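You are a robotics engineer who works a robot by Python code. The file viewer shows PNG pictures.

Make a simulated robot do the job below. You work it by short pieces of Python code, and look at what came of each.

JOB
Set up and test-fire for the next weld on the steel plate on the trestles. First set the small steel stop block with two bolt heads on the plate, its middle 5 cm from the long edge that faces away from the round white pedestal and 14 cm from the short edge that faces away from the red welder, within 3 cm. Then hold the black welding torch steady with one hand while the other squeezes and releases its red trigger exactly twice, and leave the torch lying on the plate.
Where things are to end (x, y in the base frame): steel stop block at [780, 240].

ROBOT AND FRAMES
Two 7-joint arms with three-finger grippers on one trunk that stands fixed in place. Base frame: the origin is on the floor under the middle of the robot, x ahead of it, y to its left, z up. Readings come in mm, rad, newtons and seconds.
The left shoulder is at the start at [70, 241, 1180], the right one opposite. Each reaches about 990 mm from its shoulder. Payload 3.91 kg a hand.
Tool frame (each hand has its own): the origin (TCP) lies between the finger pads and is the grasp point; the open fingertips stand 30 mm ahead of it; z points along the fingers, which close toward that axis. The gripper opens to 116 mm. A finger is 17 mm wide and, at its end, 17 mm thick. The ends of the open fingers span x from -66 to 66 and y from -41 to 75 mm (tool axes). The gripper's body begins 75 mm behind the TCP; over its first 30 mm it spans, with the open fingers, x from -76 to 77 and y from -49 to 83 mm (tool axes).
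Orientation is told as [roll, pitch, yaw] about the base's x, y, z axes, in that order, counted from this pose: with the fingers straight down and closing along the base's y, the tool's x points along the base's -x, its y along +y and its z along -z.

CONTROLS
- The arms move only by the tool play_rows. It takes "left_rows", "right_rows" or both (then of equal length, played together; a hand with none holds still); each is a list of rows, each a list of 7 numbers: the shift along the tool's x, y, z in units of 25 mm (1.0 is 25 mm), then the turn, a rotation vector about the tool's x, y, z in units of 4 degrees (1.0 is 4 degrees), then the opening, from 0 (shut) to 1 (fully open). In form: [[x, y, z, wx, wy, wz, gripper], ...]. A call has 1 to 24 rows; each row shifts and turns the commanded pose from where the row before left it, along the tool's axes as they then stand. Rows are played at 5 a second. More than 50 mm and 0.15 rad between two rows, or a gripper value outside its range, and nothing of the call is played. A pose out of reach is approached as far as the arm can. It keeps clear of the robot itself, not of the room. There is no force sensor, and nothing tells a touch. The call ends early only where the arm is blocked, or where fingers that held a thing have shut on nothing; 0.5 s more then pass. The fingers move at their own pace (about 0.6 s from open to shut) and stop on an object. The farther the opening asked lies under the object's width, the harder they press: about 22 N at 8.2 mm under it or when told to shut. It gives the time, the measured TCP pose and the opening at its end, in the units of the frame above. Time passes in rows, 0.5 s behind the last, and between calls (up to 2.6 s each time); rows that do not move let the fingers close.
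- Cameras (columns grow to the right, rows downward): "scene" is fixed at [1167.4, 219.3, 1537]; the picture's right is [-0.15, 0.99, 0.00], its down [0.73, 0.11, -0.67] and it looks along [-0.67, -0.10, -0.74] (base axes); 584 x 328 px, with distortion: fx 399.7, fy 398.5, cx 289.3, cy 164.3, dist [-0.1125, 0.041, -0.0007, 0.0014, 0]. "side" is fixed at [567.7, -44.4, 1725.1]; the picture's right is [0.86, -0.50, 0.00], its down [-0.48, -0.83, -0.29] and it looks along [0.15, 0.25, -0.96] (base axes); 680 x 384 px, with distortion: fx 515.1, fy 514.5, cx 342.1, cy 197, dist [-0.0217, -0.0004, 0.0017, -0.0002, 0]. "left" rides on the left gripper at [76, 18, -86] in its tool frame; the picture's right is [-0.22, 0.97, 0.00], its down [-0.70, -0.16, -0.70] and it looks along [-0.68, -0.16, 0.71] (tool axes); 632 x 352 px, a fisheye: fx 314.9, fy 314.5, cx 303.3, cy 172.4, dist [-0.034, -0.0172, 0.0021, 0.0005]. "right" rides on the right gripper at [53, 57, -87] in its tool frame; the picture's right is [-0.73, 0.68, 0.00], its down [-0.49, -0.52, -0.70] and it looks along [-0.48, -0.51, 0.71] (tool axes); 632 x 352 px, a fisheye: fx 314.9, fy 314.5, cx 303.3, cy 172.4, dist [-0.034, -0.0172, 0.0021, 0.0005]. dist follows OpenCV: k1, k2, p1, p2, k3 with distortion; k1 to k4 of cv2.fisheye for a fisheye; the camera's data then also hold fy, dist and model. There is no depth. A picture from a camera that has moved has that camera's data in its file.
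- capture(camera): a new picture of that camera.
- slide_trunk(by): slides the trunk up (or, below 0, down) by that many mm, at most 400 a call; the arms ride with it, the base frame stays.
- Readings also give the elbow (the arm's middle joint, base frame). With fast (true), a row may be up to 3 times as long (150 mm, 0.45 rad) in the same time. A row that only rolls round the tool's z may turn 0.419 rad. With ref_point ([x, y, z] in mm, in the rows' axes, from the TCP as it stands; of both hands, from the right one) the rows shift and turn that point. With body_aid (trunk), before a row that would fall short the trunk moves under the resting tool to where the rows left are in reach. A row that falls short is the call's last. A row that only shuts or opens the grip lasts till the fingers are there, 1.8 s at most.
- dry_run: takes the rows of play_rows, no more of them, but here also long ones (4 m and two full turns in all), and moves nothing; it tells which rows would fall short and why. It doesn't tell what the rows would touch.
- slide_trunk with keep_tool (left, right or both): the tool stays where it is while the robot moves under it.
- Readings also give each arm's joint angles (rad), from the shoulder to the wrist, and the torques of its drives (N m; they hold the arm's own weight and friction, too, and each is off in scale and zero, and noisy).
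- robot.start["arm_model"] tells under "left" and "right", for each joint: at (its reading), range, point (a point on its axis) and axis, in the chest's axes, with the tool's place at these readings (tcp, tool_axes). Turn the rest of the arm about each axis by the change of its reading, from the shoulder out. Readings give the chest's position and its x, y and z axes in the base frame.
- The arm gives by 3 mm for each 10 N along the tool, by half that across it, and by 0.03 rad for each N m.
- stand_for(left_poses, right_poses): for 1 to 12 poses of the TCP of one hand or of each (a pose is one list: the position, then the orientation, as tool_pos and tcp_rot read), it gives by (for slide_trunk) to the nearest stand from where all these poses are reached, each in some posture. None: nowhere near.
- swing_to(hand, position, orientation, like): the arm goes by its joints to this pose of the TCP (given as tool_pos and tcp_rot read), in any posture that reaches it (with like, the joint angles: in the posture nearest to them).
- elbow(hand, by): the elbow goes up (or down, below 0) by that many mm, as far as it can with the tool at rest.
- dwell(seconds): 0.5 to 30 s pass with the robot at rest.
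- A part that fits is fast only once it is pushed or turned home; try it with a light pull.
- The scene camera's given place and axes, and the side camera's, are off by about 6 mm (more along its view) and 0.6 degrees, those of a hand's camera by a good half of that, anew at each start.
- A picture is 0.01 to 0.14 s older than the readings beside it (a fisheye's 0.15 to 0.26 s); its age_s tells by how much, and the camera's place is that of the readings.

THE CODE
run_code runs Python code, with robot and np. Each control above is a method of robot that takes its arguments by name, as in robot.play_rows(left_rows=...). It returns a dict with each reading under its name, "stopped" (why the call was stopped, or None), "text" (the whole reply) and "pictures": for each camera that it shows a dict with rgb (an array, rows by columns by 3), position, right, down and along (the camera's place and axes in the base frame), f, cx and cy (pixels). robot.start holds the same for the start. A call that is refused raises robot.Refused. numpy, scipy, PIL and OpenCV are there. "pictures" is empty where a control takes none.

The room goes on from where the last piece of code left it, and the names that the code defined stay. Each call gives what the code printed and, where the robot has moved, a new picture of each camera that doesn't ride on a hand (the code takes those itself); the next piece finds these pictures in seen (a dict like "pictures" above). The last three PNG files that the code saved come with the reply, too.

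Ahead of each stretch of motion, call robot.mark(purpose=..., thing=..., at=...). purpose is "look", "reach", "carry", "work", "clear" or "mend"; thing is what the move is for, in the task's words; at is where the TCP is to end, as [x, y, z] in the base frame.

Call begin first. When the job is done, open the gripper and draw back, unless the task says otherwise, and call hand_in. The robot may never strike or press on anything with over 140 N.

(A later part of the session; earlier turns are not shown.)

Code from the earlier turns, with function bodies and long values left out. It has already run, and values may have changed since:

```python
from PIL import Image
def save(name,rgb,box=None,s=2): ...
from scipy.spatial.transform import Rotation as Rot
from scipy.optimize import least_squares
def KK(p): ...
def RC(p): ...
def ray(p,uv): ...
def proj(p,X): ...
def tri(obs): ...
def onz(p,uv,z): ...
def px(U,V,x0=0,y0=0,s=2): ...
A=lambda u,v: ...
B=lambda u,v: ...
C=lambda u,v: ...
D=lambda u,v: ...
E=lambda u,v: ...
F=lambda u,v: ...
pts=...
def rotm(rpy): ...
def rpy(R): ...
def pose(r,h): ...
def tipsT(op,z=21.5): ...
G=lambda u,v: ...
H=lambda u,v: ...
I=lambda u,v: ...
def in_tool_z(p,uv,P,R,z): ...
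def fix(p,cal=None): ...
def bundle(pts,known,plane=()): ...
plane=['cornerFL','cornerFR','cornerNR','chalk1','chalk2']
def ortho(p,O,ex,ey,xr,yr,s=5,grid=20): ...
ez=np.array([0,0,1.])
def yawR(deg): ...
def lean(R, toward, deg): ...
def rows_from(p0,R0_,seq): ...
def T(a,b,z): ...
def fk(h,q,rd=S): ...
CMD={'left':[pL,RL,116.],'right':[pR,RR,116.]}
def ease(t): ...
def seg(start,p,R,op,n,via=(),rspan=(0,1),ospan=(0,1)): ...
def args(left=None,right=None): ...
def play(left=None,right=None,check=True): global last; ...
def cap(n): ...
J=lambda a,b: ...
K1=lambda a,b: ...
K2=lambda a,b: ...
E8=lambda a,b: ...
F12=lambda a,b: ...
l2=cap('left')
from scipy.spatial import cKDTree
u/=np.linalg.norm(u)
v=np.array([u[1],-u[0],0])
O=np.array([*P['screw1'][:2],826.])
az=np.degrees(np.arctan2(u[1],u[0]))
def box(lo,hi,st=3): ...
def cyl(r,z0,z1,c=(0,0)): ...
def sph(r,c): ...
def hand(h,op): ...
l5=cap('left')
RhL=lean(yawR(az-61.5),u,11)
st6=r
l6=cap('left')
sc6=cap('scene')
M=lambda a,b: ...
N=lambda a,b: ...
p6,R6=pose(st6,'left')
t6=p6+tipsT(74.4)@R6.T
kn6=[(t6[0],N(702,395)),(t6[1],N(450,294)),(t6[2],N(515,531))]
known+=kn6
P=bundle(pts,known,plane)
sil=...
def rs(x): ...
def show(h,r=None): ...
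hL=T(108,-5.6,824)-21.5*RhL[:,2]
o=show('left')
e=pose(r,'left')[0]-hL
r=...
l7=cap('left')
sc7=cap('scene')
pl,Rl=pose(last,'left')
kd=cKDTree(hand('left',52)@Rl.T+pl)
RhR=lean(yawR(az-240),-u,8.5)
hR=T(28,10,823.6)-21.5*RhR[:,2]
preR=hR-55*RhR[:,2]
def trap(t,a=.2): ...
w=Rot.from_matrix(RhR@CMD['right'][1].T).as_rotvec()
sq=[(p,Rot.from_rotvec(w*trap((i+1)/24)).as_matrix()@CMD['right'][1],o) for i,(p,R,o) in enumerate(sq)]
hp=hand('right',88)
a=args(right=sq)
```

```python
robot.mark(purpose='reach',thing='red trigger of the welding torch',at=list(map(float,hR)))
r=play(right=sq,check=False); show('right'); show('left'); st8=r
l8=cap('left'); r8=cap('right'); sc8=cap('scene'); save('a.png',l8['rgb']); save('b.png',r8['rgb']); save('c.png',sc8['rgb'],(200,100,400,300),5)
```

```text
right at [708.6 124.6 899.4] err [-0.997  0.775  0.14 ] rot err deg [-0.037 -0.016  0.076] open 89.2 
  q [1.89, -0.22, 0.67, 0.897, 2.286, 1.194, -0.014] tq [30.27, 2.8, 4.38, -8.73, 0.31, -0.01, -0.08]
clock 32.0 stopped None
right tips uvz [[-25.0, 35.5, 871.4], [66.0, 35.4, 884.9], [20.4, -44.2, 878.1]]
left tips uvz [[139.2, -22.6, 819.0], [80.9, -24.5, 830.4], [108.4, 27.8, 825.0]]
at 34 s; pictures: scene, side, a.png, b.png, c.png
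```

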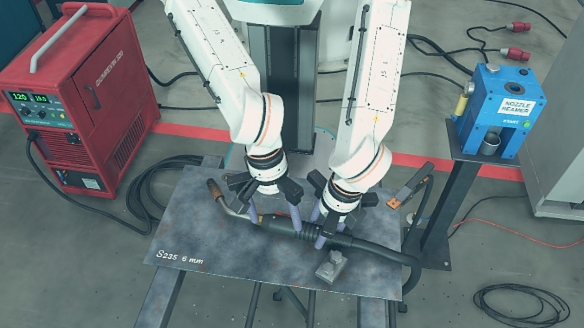

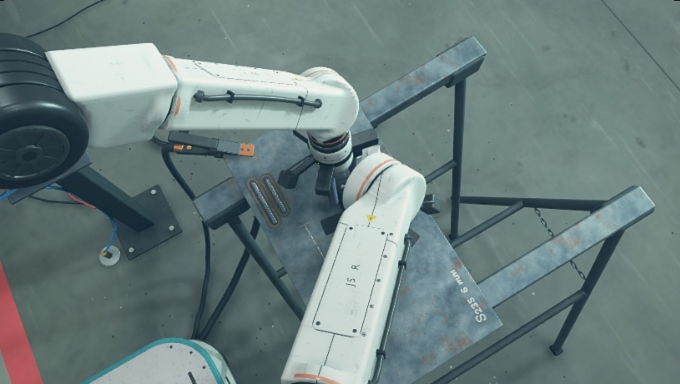

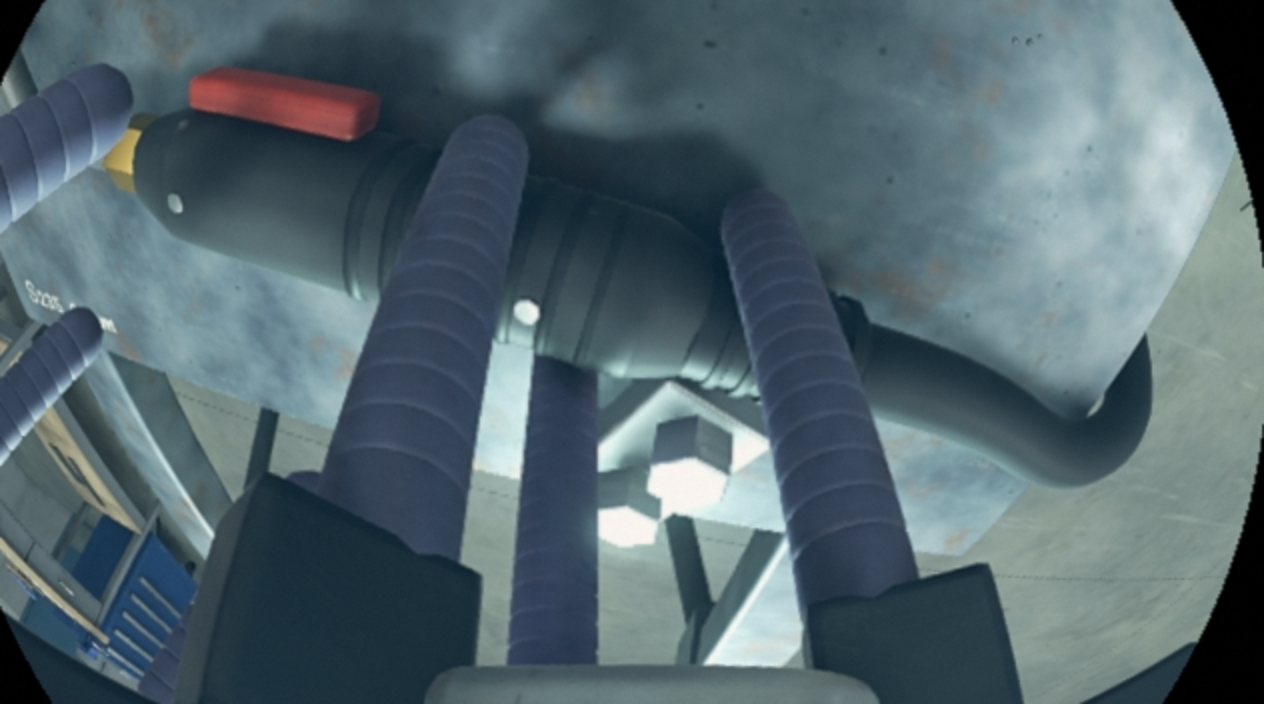

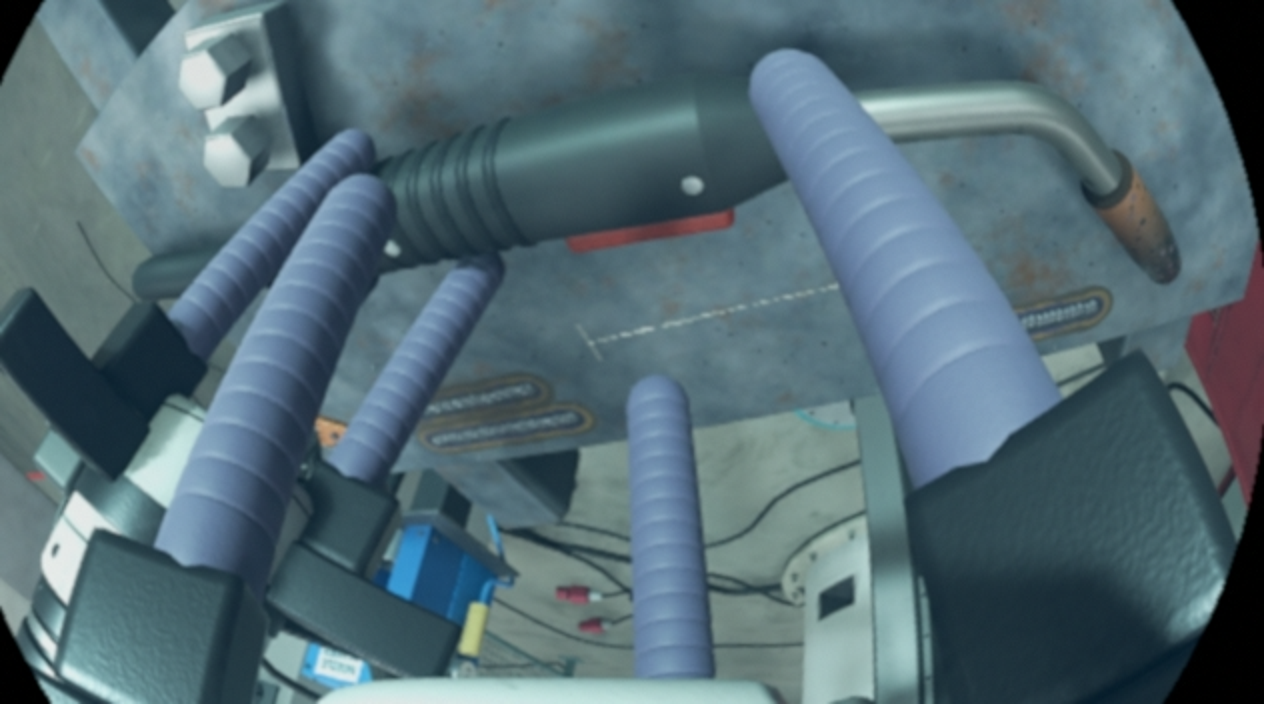

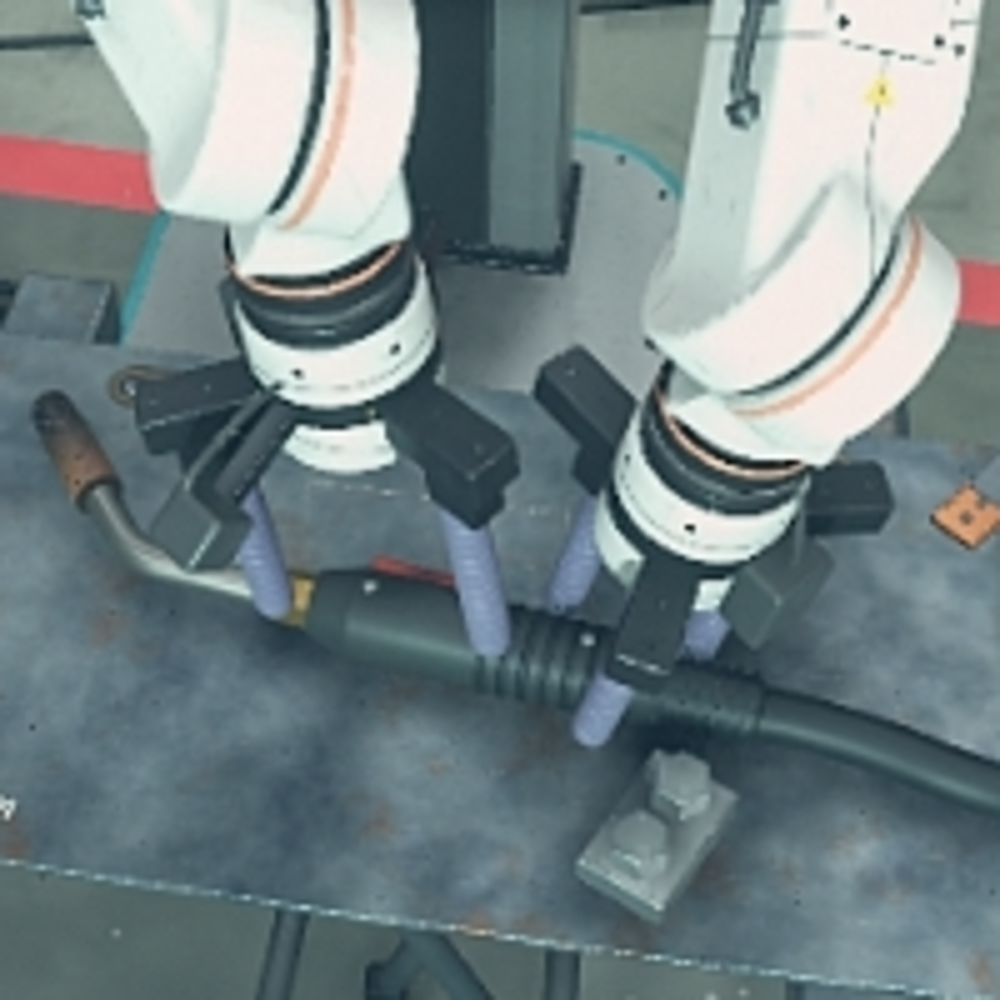

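```python
Lq=lambda a,b:(l8,px(a,b)); Rq=lambda a,b:(r8,px(a,b)); Sq=lambda a,b:(sc8,px(a,b,200,100,5))
p8,R8=pose(st8,'right'); t8=p8+tipsT(88.5)@R8.T
pl8,Rl8=pose(st8,'left'); tl8=pl8+tipsT(51.6)@Rl8.T
kn8=[(t8[0],Rq(790,88)),(t8[1],Rq(361,207)),(t8[2],Rq(658,402)),(t8[2],Lq(101,93)),(t8[0],Lq(82,327)),(t8[0],Sq(272,600)),(t8[1],Sq(490,638)),(tl8[2],Rq(352,151)),(tl8[2],Sq(591,728))]
for X,(p,uv) in kn8: print(proj(fix(p),X)[0]-uv)
known+=kn8
pts['s1']=[Lq(175,203),Rq(692,185),Sq(370,586)]; pts['s2']=[Lq(527,312),Rq(391,247),Sq(587,638)]
pts['chalk2'].append(Rq(591,344)); pts['cornerFL'].append(Rq(75,152))
pts['mb1']=[Lq(688,485),Rq(227,160),Sq(679,779)]
del pts['nC']
P=bundle(pts,known,plane)
uvz=lambda x:np.array([(x-O)@u,(x-O)@v,x[2]])
print(uvz(P['s1']),uvz(P['s2']))
for zz in(833,836):
    Oz=np.array([*O[:2],zz]); 
    Image.fromarray(np.vstack([ortho(p,Oz,u,v,(-40,90),(-40,35),8,10) for p in(l8,r8)])).save(f'o{zz}.png')
```

```text
[2.626 4.606]
[5.943 3.756]
[2.634 0.189]
[-1.81   4.604]
[-0.14   1.588]
[ 0.941 -0.225]
[ 0.197 -0.348]
[3.113 1.85 ]
[ 0.548 -0.042]
cost 62.77733922017519 247 plane 806.6297599072315 0.5924339309928695
{'scene': array([ 1.105, -0.494, -7.925, -0.139, -0.175,  0.111]), 'side': array([ 0.067,  1.064, -2.129,  0.182, -0.092,  0.282]), 'left': array([ 1.47 ,  1.791, -4.814, -0.408,  0.172,  0.241]), 'right': array([ 0.242,  1.201, -2.448,  0.159,  0.444, -0.069])}
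cornerFL [829.399 383.81  806.6  ] [0.618 0.653 0.591]
cornerFR [ 829.453 -143.877  806.659] [0.67  0.704 0.61 ]
cornerNR [ 550.09  -143.252  806.61 ] [1.315 1.376 0.621]
screw1 [697.922 109.38  845.778] [0.496 0.542 0.791]
screw2 [712.904 203.623 844.738] [0.388 0.407 0.744]
bolt1 [787.903 119.317 838.154] [0.482 0.392 0.912]
bolt2 [816.797 104.803 838.244] [0.526 0.412 0.848]
blkA [784.144 142.881 822.304] [0.483 0.365 0.85 ]
blkB [838.133 115.493 821.862] [0.577 0.437 0.922]
blkC [820.598  82.307 822.673] [0.544 0.435 0.727]
trig1 [673.969 107.472 830.219] [0.72  0.669 1.594]
trig2 [682.689 157.776 831.327] [0.721 0.677 1.578]
nut [695.42   75.689 830.608] [0.737 0.707 1.606]
chalk1 [619.379  67.57  806.648] [0.722 0.685 0.622]
chalk2 [619.665 187.885 806.632] [0.63  0.563 0.614]
blkD [767.347 109.06  822.3  ] [0.633 0.381 1.396]
nA [762.349 273.064 822.342] [0.688 0.543 0.939]
nb1 [766.365 249.794 839.688] [0.69  0.501 0.854]
nb2 [795.17  235.312 839.289] [0.725 0.567 0.84 ]
s1 [699.975 111.724 846.173] [0.389 0.409 0.522]
s2 [712.562 205.49  845.782] [0.445 0.363 0.536]
mb1 [767.294 249.43  838.71 ] [0.542 0.522 0.587]
[  3.285   2.303 846.173] [ 97.879   0.677 845.782]
at 34 s; pictures: o833.png, o836.png
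```

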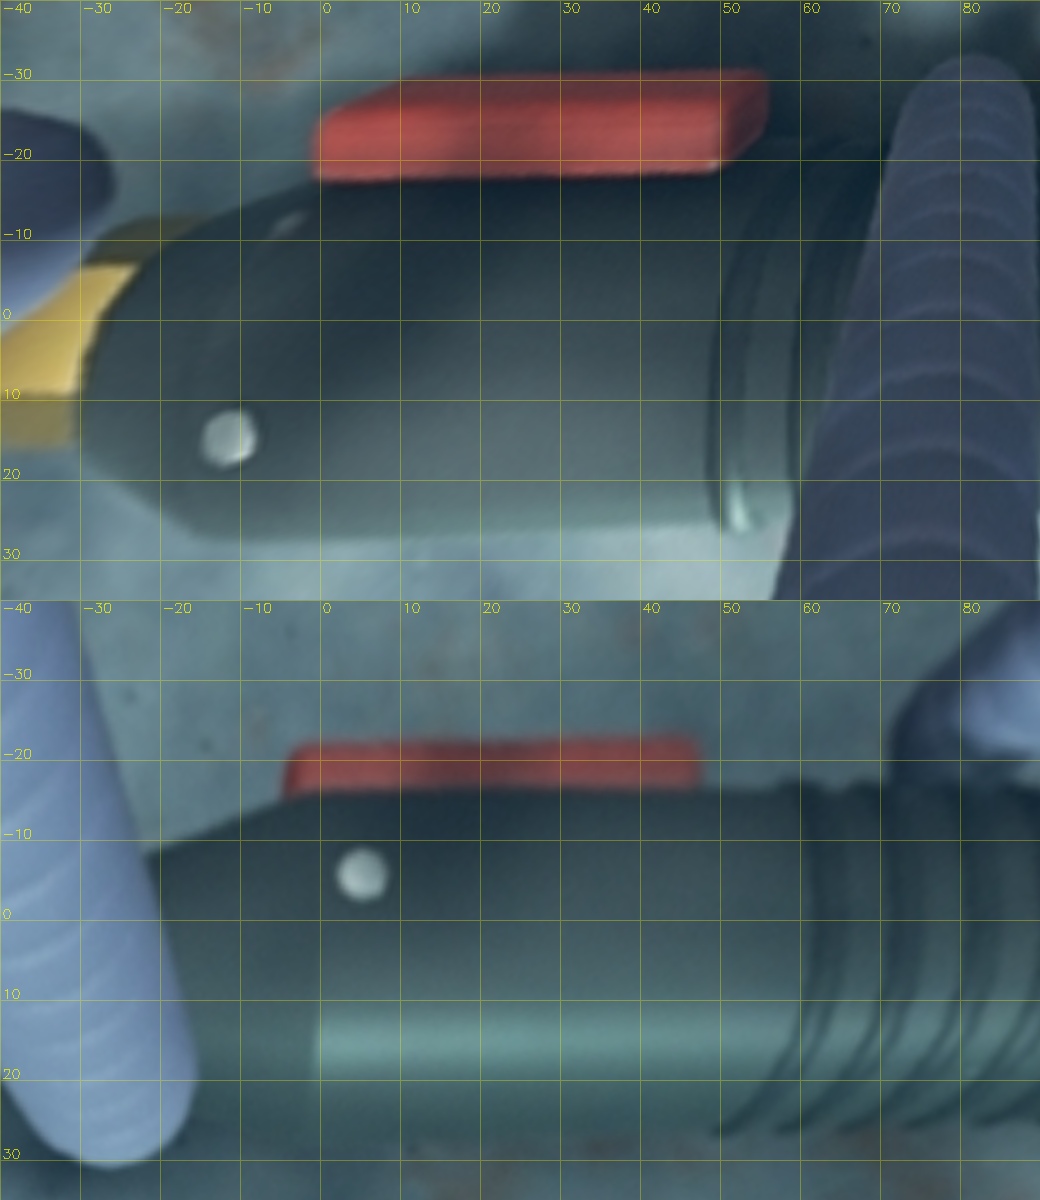

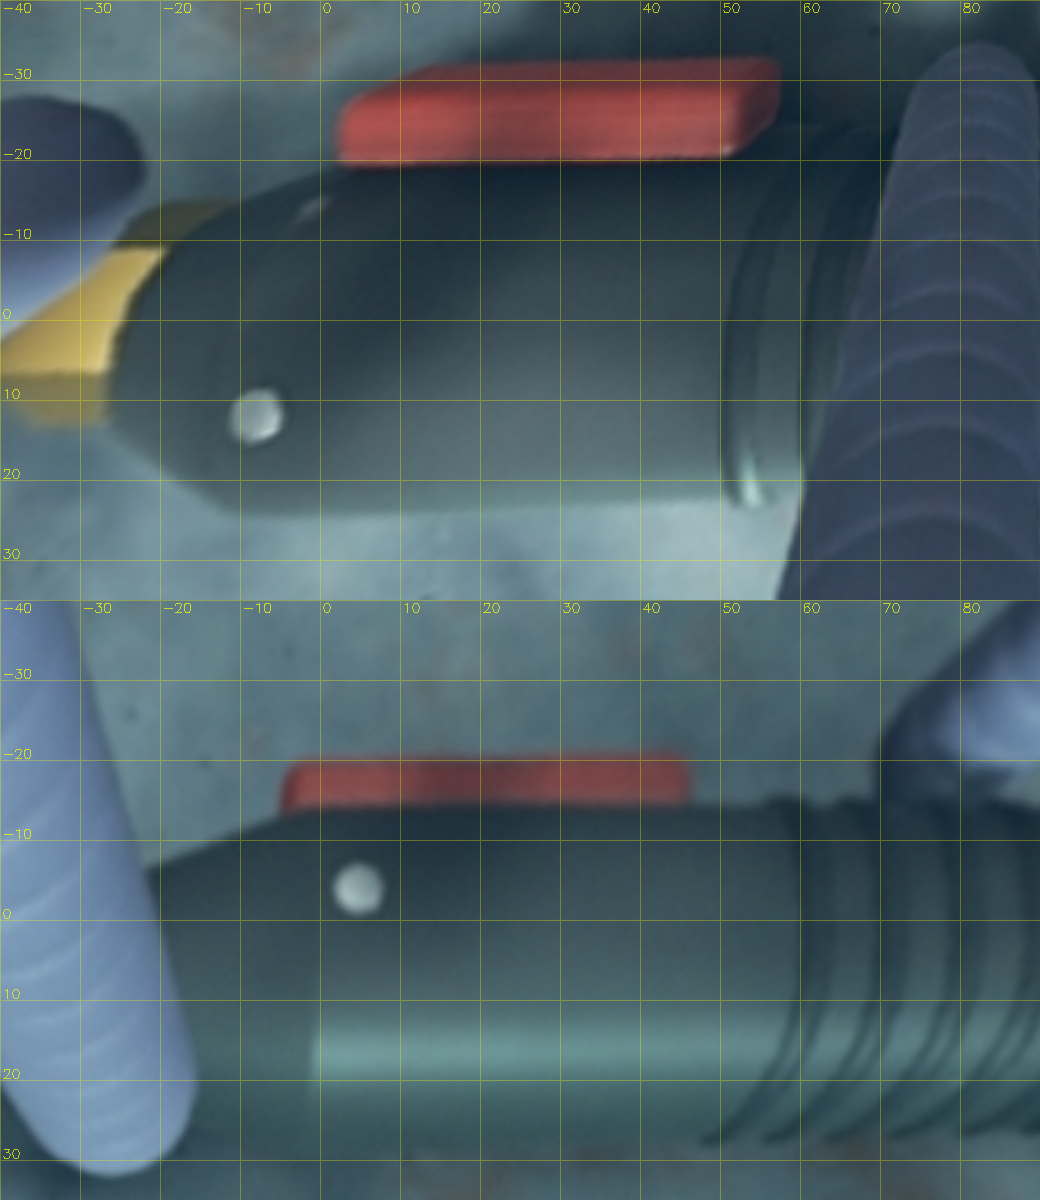

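```python
RhR=lean(yawR(az-239.4),-u,8.5)
hR=T(29.5,11,824.3)-21.5*RhR[:,2]
robot.mark(purpose='reach',thing='red trigger of the welding torch',at=list(map(float,hR)))
r=play(right=seg(CMD['right'],hR,RhR,88,6),check=False); show('right'); show('left')
l9=cap('left'); r9=cap('right'); save('a.png',l9['rgb']); save('b.png',r9['rgb'])
```

```text
right at [711.4 133.  846.4] err [-0.63  -0.195  0.836] rot err deg [-0.088 -0.078  0.047] open 89.2 
  q [1.768, -0.258, 0.658, 0.801, 2.255, 1.162, -0.016] tq [30.48, 2.38, 3.6, -8.71, 0.17, -0.21, 0.04]
clock 35.8 stopped None
right tips uvz [[-16.0, 37.5, 818.5], [75.0, 36.5, 832.0], [28.6, -42.7, 825.0]]
left tips uvz [[137.7, -21.4, 819.3], [79.4, -23.3, 830.7], [106.9, 29.1, 825.3]]
at 37 s; pictures: scene, side, a.png, b.png
```

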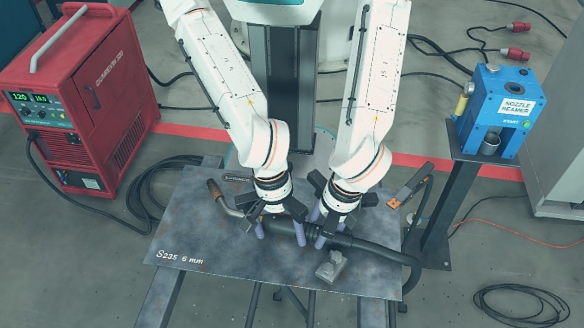

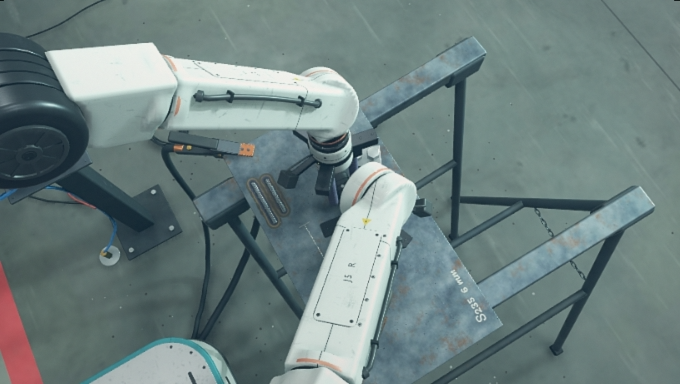

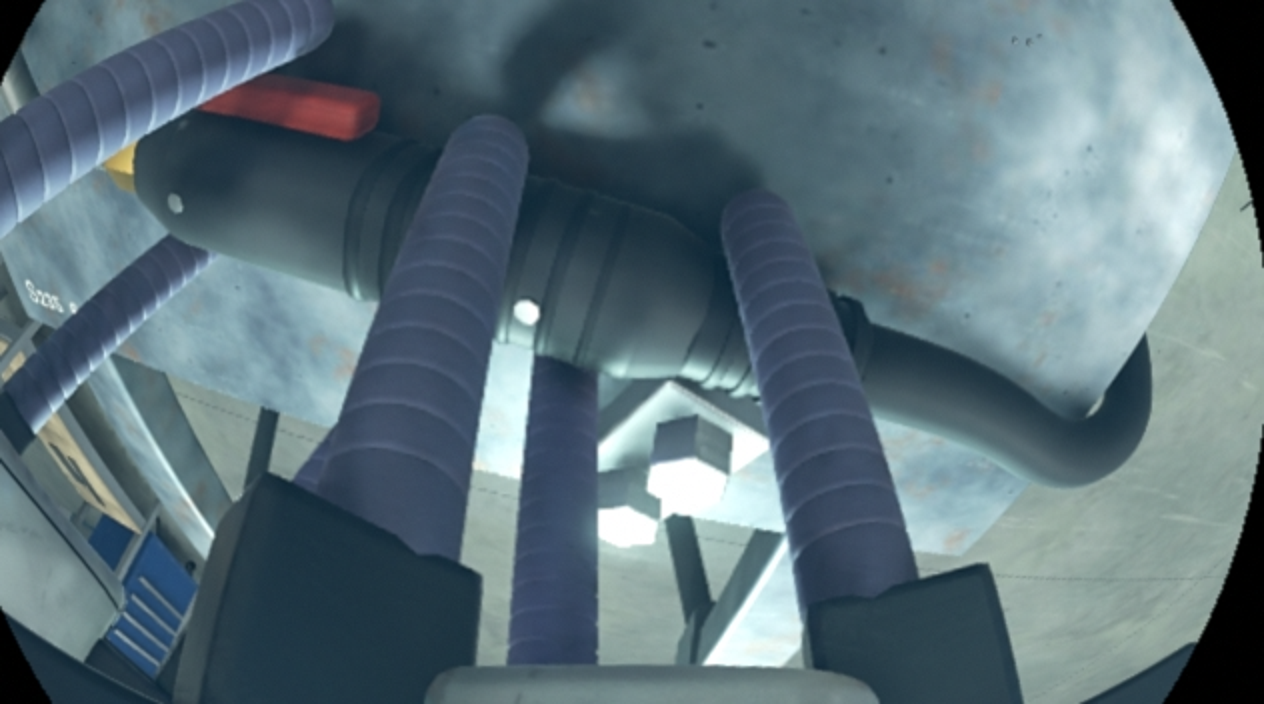

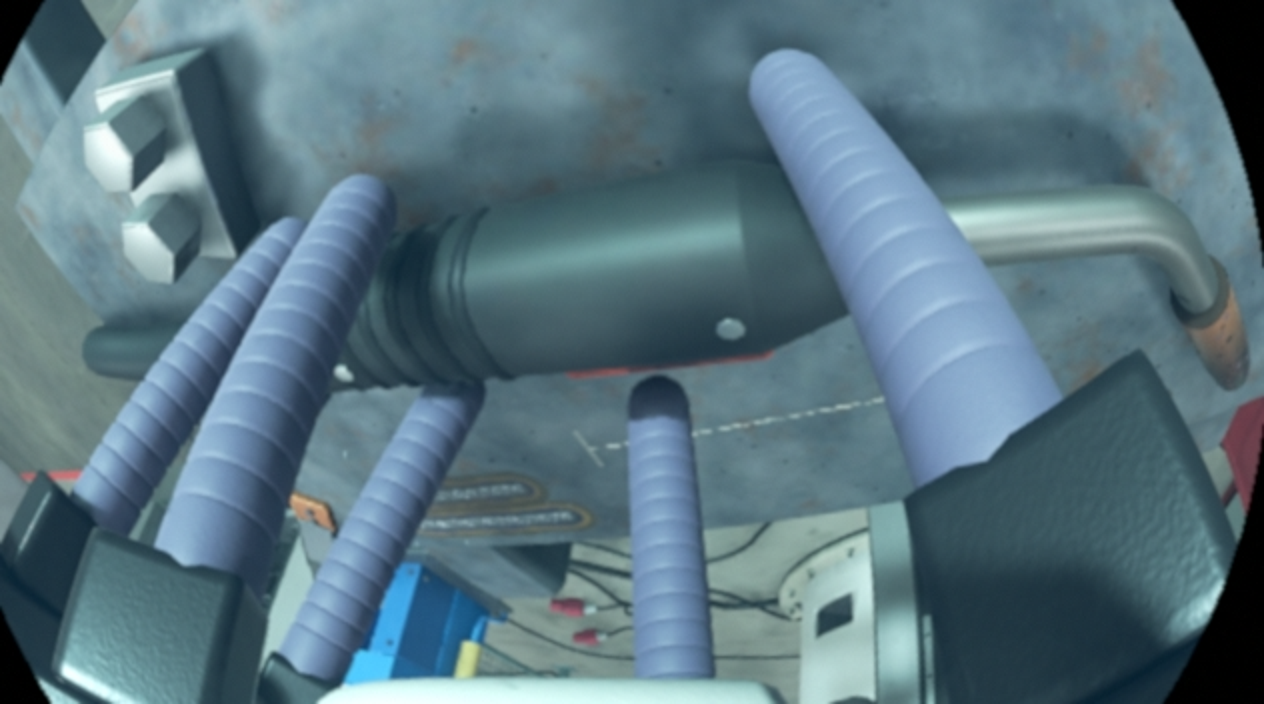

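```python
robot.mark(purpose='work',thing='red trigger of the welding torch',at=list(map(float,hR)))
r=play(right=[(hR,RhR,42)],check=False); show('right'); show('left'); print(r['left_opening'])
l10=cap('left'); save('a.png',l10['rgb'])
save('b.png',np.hstack([np.asarray(p['rgb'])[0:130,60:240] for p in(l9,l10)]),None,4)
```

```text
right at [711.9 132.9 846.6] err [-0.13  -0.295  1.036] rot err deg [-0.205  0.06   0.387] open 62.9 
  q [1.765, -0.262, 0.658, 0.789, 2.253, 1.173, -0.03] tq [29.58, 0.08, 4.26, -9.38, 0.34, -0.43, 0.14]
clock 38.8 stopped None
right tips uvz [[-4.8, 31.4, 820.4], [63.7, 30.3, 830.3], [28.4, -29.1, 825.3]]
left tips uvz [[138.0, -21.3, 819.4], [80.0, -23.2, 830.7], [107.4, 28.9, 825.2]]
51.3
at 40 s; pictures: scene, side, a.png, b.png
```

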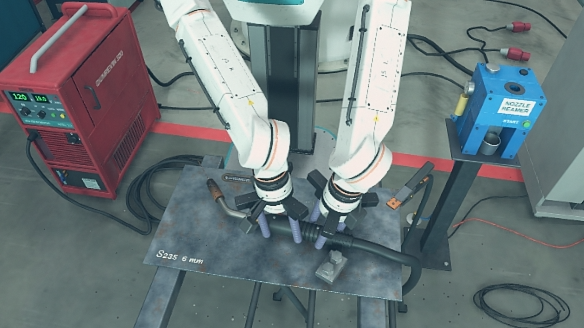

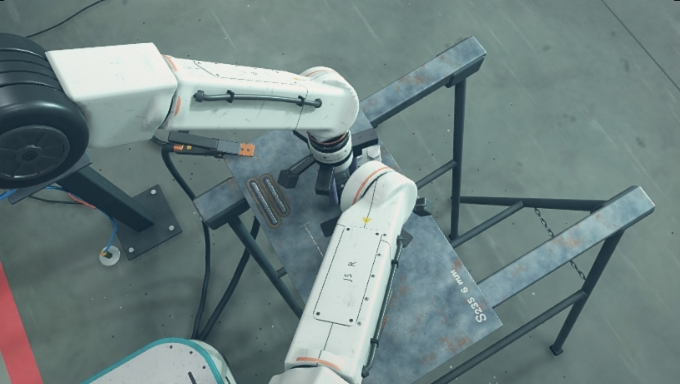

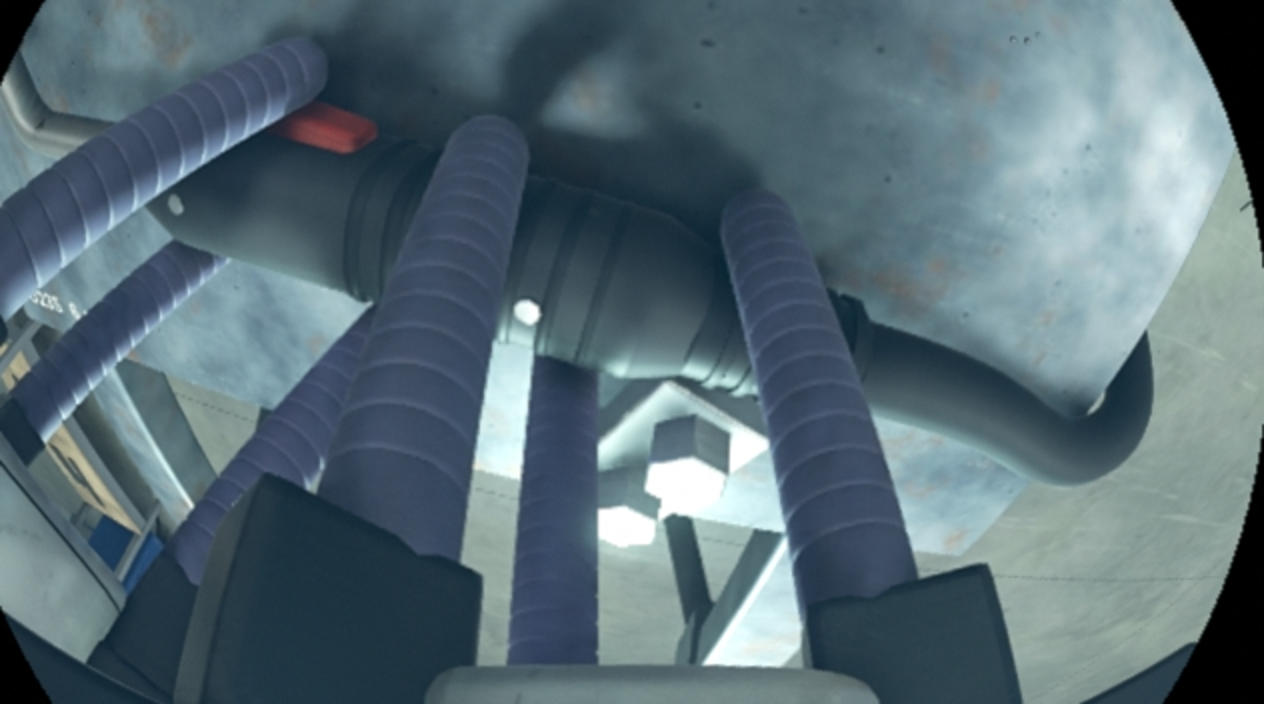

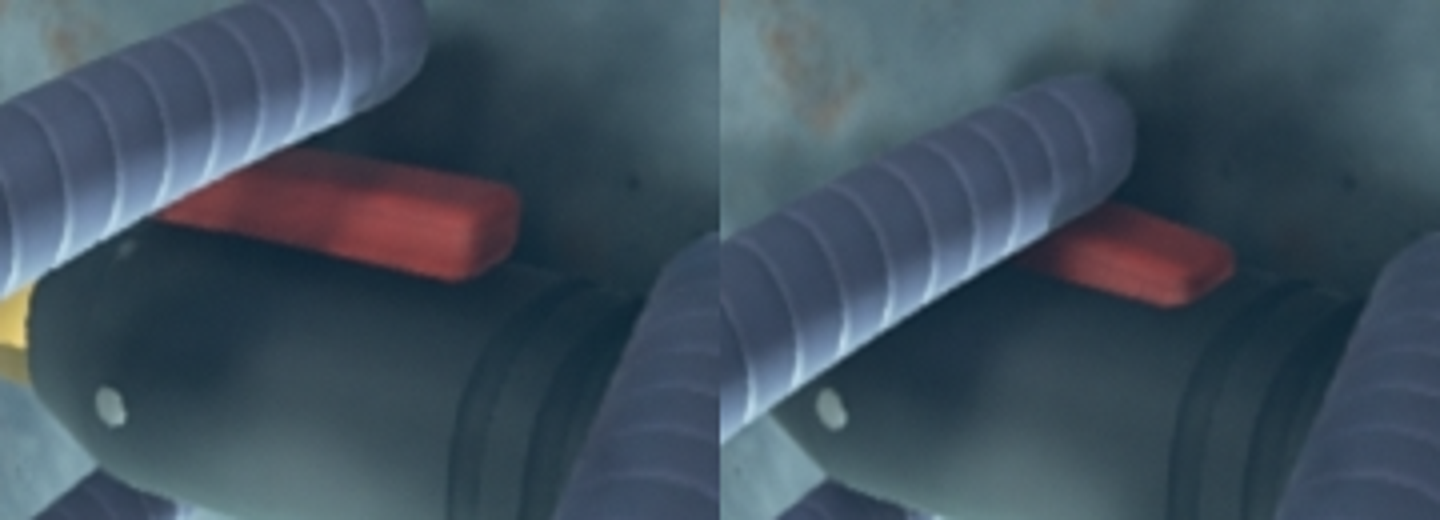

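```python
l11=cap('left'); r11=cap('right')
Oz=np.array([*O[:2],830])
Image.fromarray(np.vstack([ortho(p,Oz,u,v,(-10,70),(-35,-5),14,5) for p in(l9,l10,l11)])).save('a.png')
save('b.png',r11['rgb'])
save('c.png',np.hstack([np.asarray(p['rgb'])[70:150,0:90] for p in(sc8,seen['scene'])]),None,7)
```

```text
at 42 s; pictures: a.png, b.png, c.png
```

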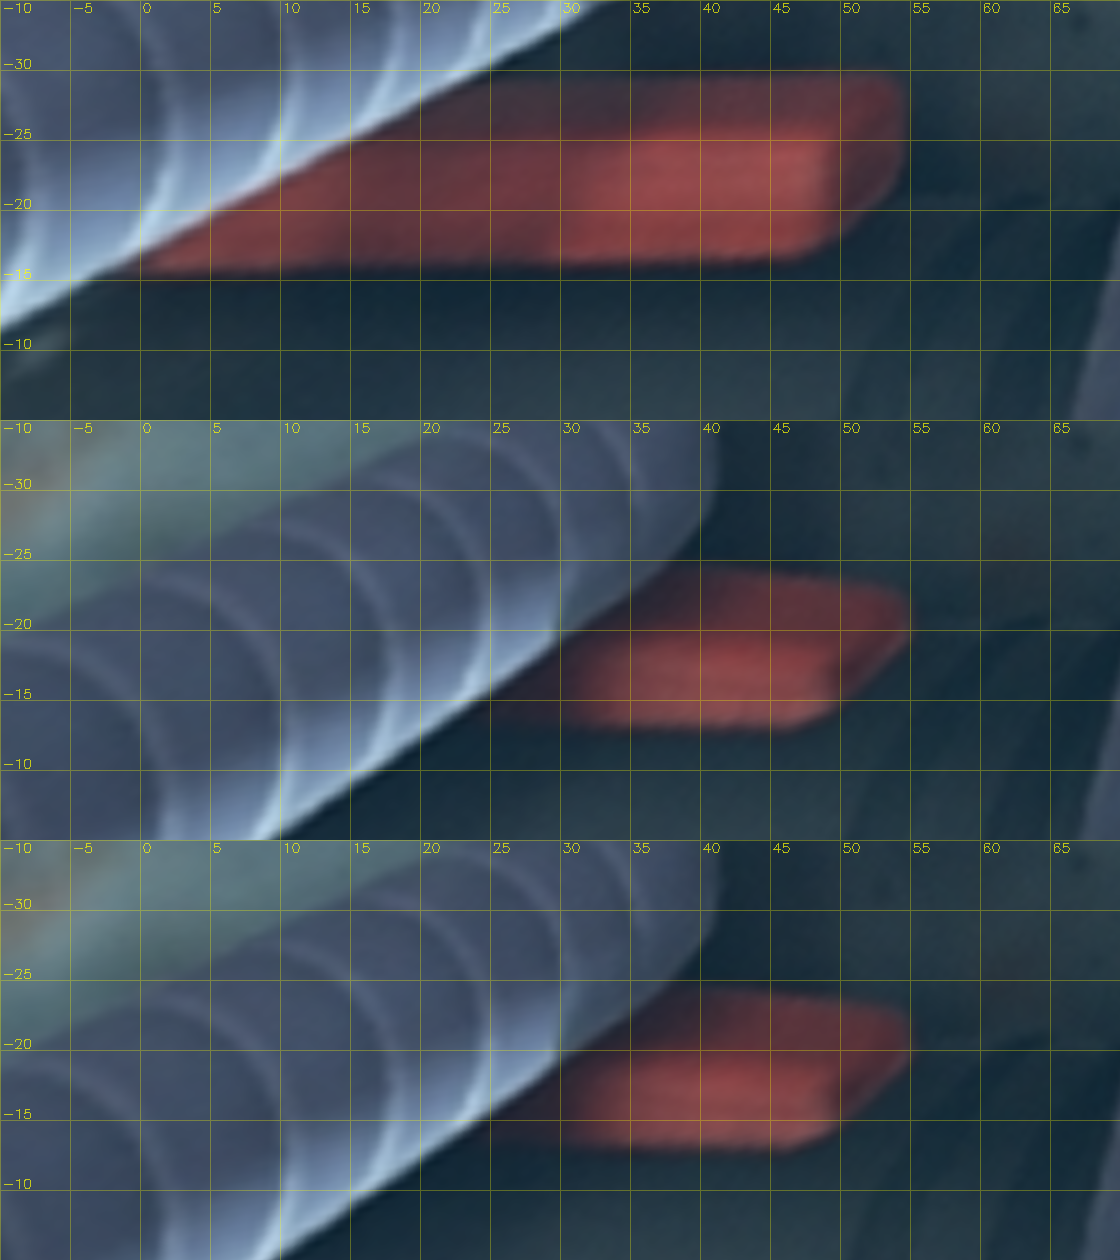

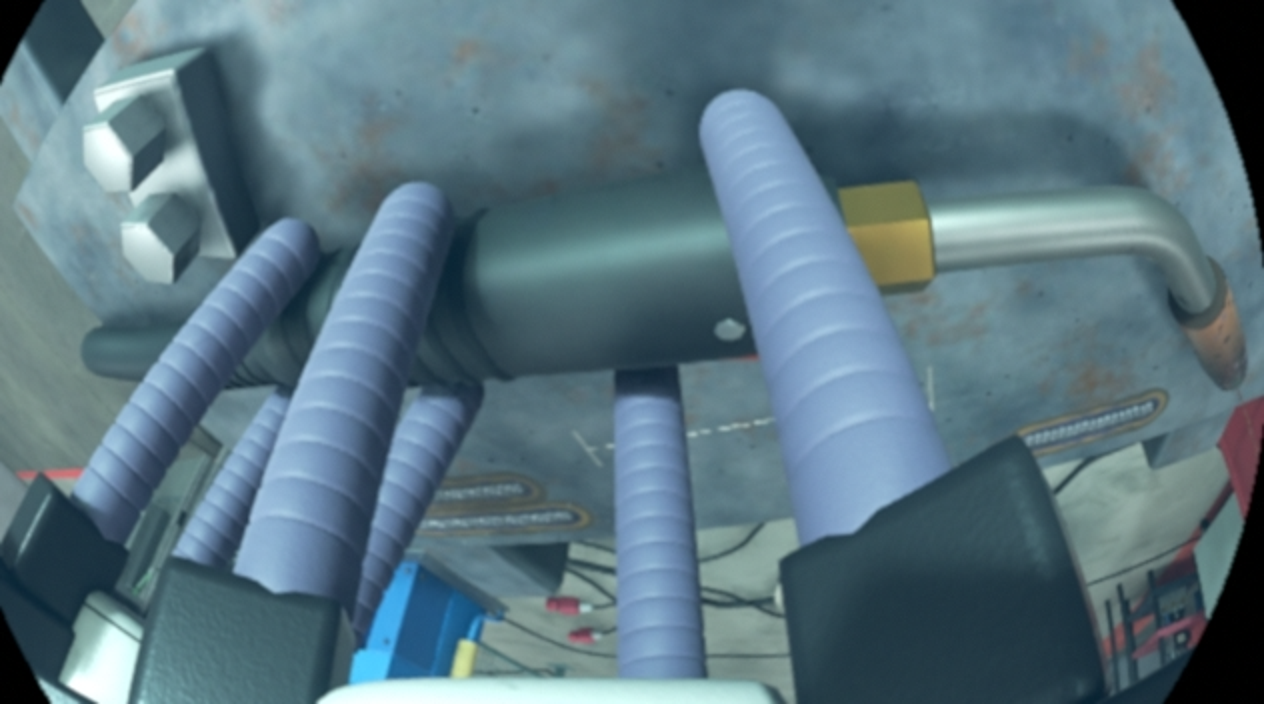

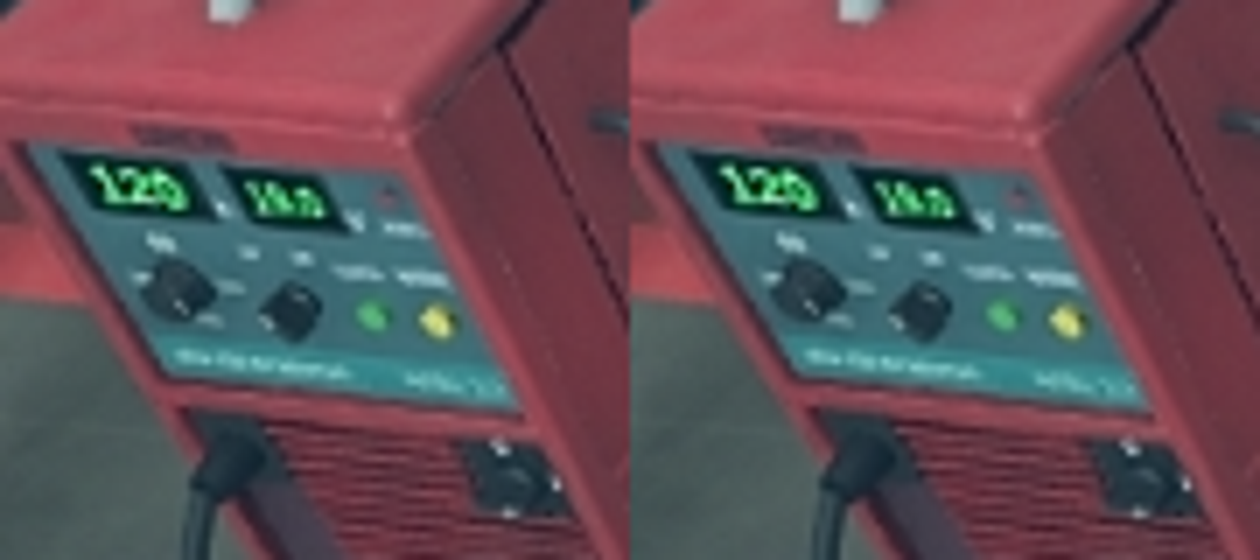

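```python
hR2=hR+2.2*v
r=play(right=[((hR+hR2)/2,RhR,0),(hR2,RhR,0)],check=False); show('right'); show('left'); print(r['left_opening'])
l12=cap('left'); sc12=cap('scene')
Image.fromarray(np.vstack([ortho(p,Oz,u,v,(-20,70),(-35,25),10,5) for p in(l11,l12)])).save('a.png')
save('b.png',np.hstack([np.asarray(p['rgb'])[0:130,60:240] for p in(l11,l12)]),None,4)
save('c.png',np.hstack([np.asarray(p['rgb'])[70:150,0:90] for p in(sc8,sc12)]),None,7)
```

```text
right at [711.5 133.9 846.6] err [-2.705  1.035  1.036] rot err deg [-0.185  0.315  0.567] open 62.9 
  q [1.758, -0.264, 0.658, 0.777, 2.251, 1.185, -0.044] tq [31.11, 3.2, 2.49, -10.53, -0.4, -0.87, -0.04]
clock 44.7 stopped None
right tips uvz [[-3.8, 30.9, 820.3], [64.7, 29.5, 830.2], [29.2, -29.7, 825.5]]
left tips uvz [[138.6, -21.4, 819.1], [80.6, -23.1, 830.4], [108.1, 28.9, 824.9]]
51.3
at 46 s; pictures: scene, side, a.png, b.png, c.png
```

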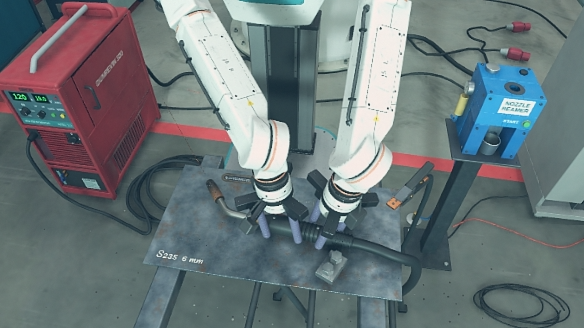

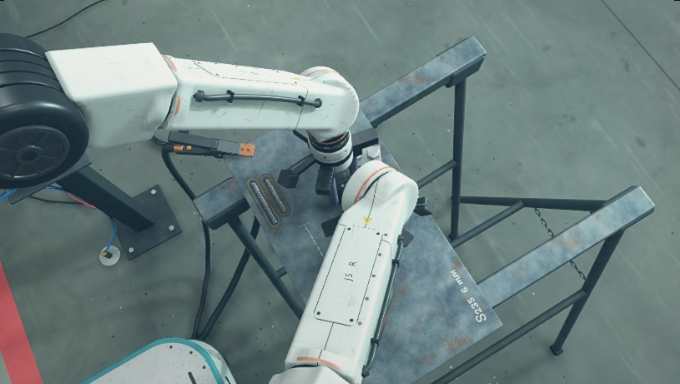

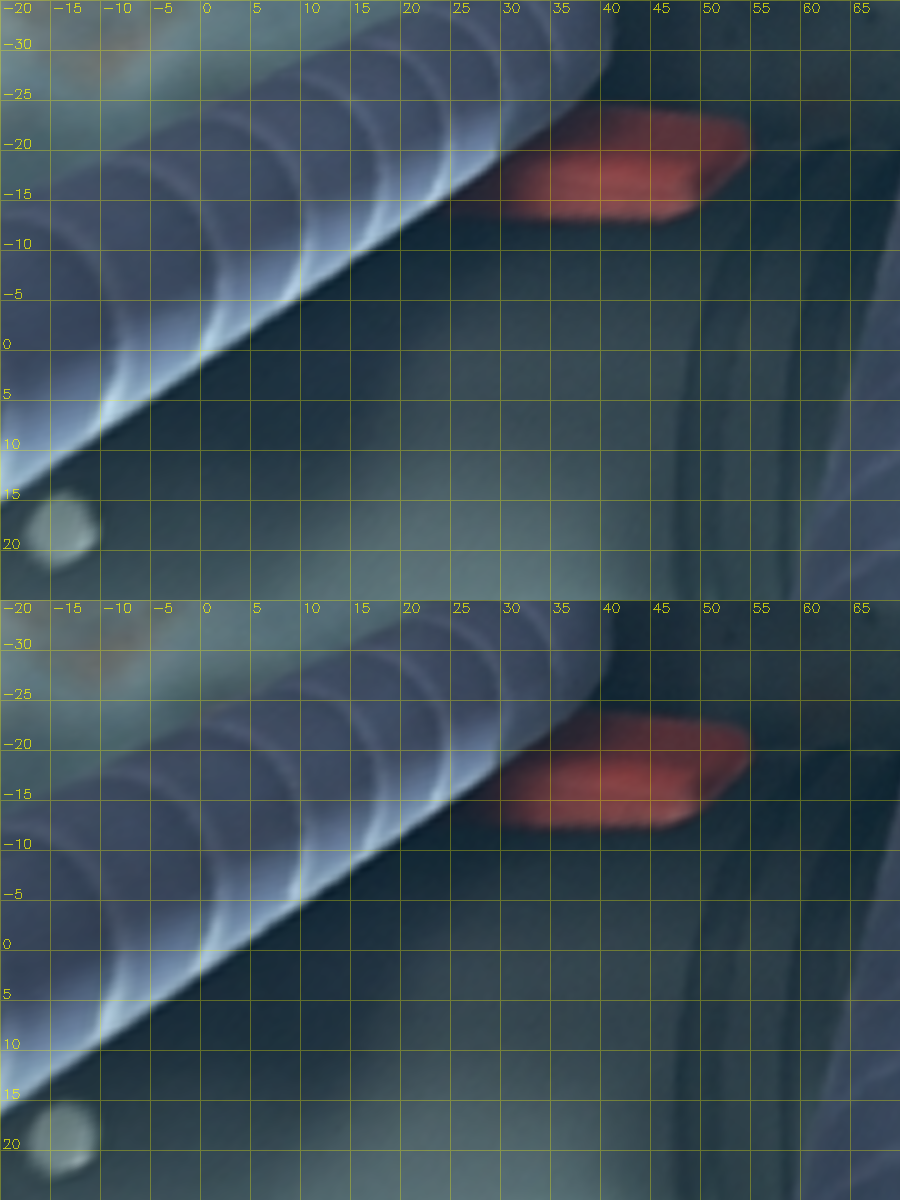

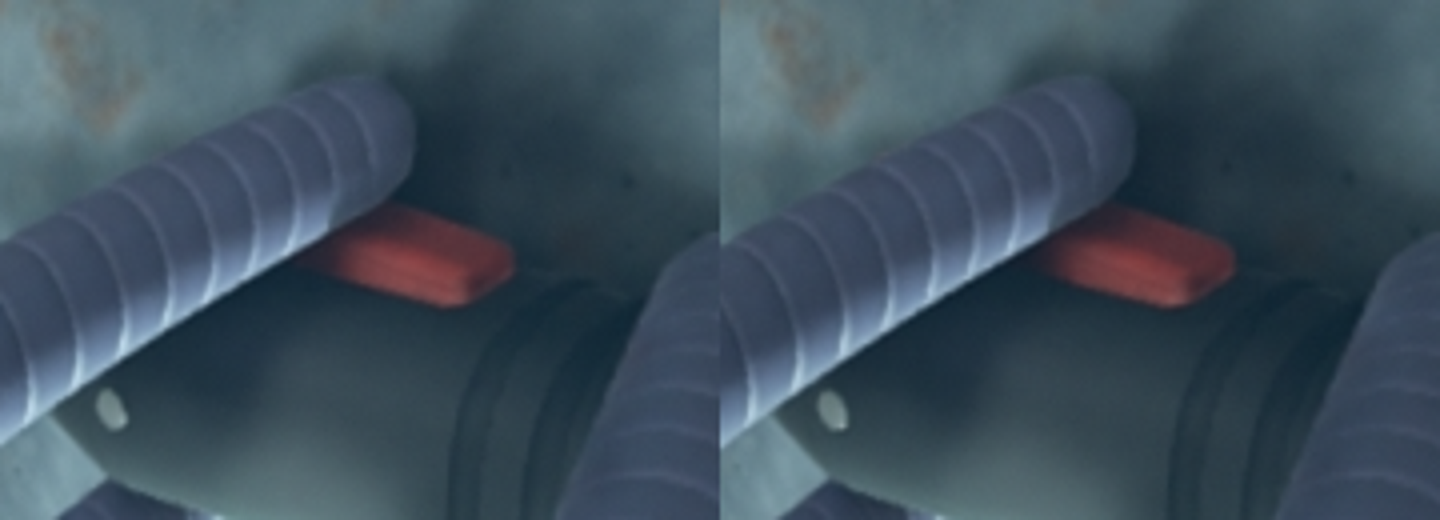

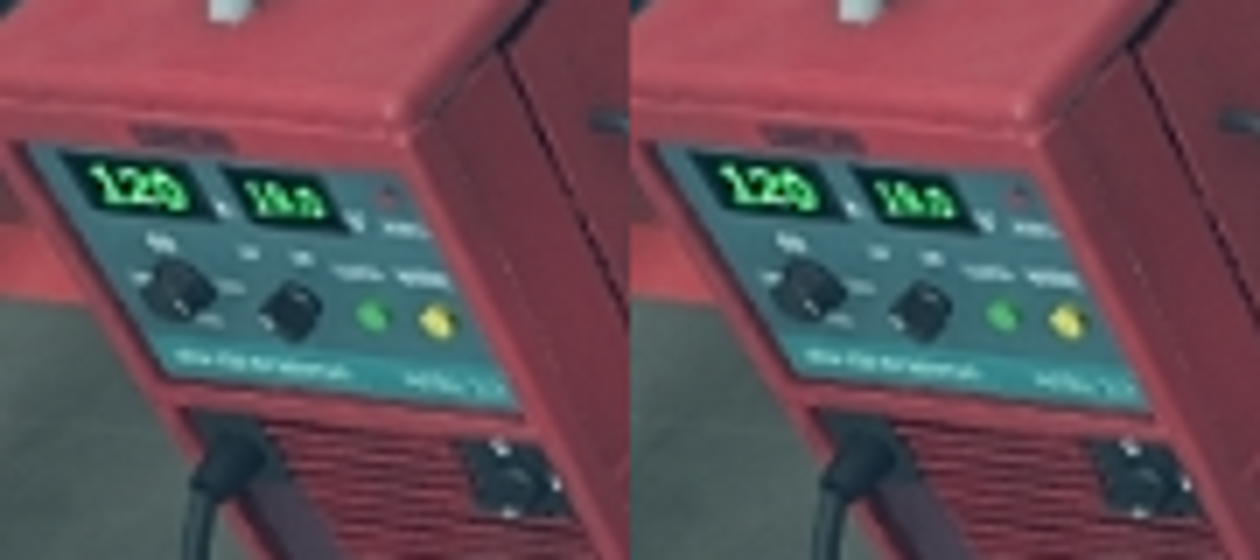

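```python
def redrow(p):
    im=np.asarray(p['rgb']).astype(float)[30:90,172:192]; m=(im[...,0]>1.25*im[...,1])&(im[...,0]>50)
    return np.nonzero(m)[0].mean()+30
print('free',redrow(l9),'pressed',redrow(l12))
hR3=hR+.8*v
play(right=[(hR3,RhR,84),(hR3,RhR,84)],check=False); l13=cap('left'); print('released',redrow(l13))
assert abs(redrow(l13)-redrow(l9))<2
play(right=[(hR3,RhR,0),(hR3,RhR,0)],check=False); l14=cap('left'); print('pressed',redrow(l14),last['left_opening'])
ims=[l13,l14]
if abs(redrow(l14)-redrow(l12))<1:
    play(right=[(hR3,RhR,88)],check=False); l15=cap('left'); print('released',redrow(l15),last['left_opening']); ims.append(l15)
save('b.png',np.hstack([np.asarray(p['rgb'])[0:130,90:230] for p in ims]),None,3.5)
```

```text
free 55.74504249291785 pressed 65.77777777777777
right at [711.8 134.3 846.5] err [-1.021  1.225  0.936] rot err deg [-0.099  0.103 -0.006] open 84.2 
  q [1.761, -0.262, 0.658, 0.784, 2.251, 1.176, -0.028] tq [30.86, 0.96, 4.41, -9.21, 0.27, -0.14, -0.02]
clock 48.9 stopped None
released 56.48314606741573
right at [711.2 133.6 846.1] err [-1.621  0.525  0.536] rot err deg [-0.438  0.029  0.198] open 63.1 
  q [1.761, -0.264, 0.658, 0.785, 2.248, 1.176, -0.028] tq [29.41, 0.7, 4.34, -10.04, 0.48, -0.39, 0.0]
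clock 50.1 stopped None
pressed 65.83189655172413 51.3
right at [712.6 133.4 846.4] err [-0.221  0.325  0.836] rot err deg [-0.354  0.124  0.379] open 88.0 
  q [1.763, -0.262, 0.658, 0.785, 2.248, 1.18, -0.03] tq [29.61, 1.65, 3.83, -8.71, 0.27, -0.13, -0.02]
clock 52.1 stopped None
released 56.498591549295774 51.3
at 52 s; pictures: scene, side, b.png
```

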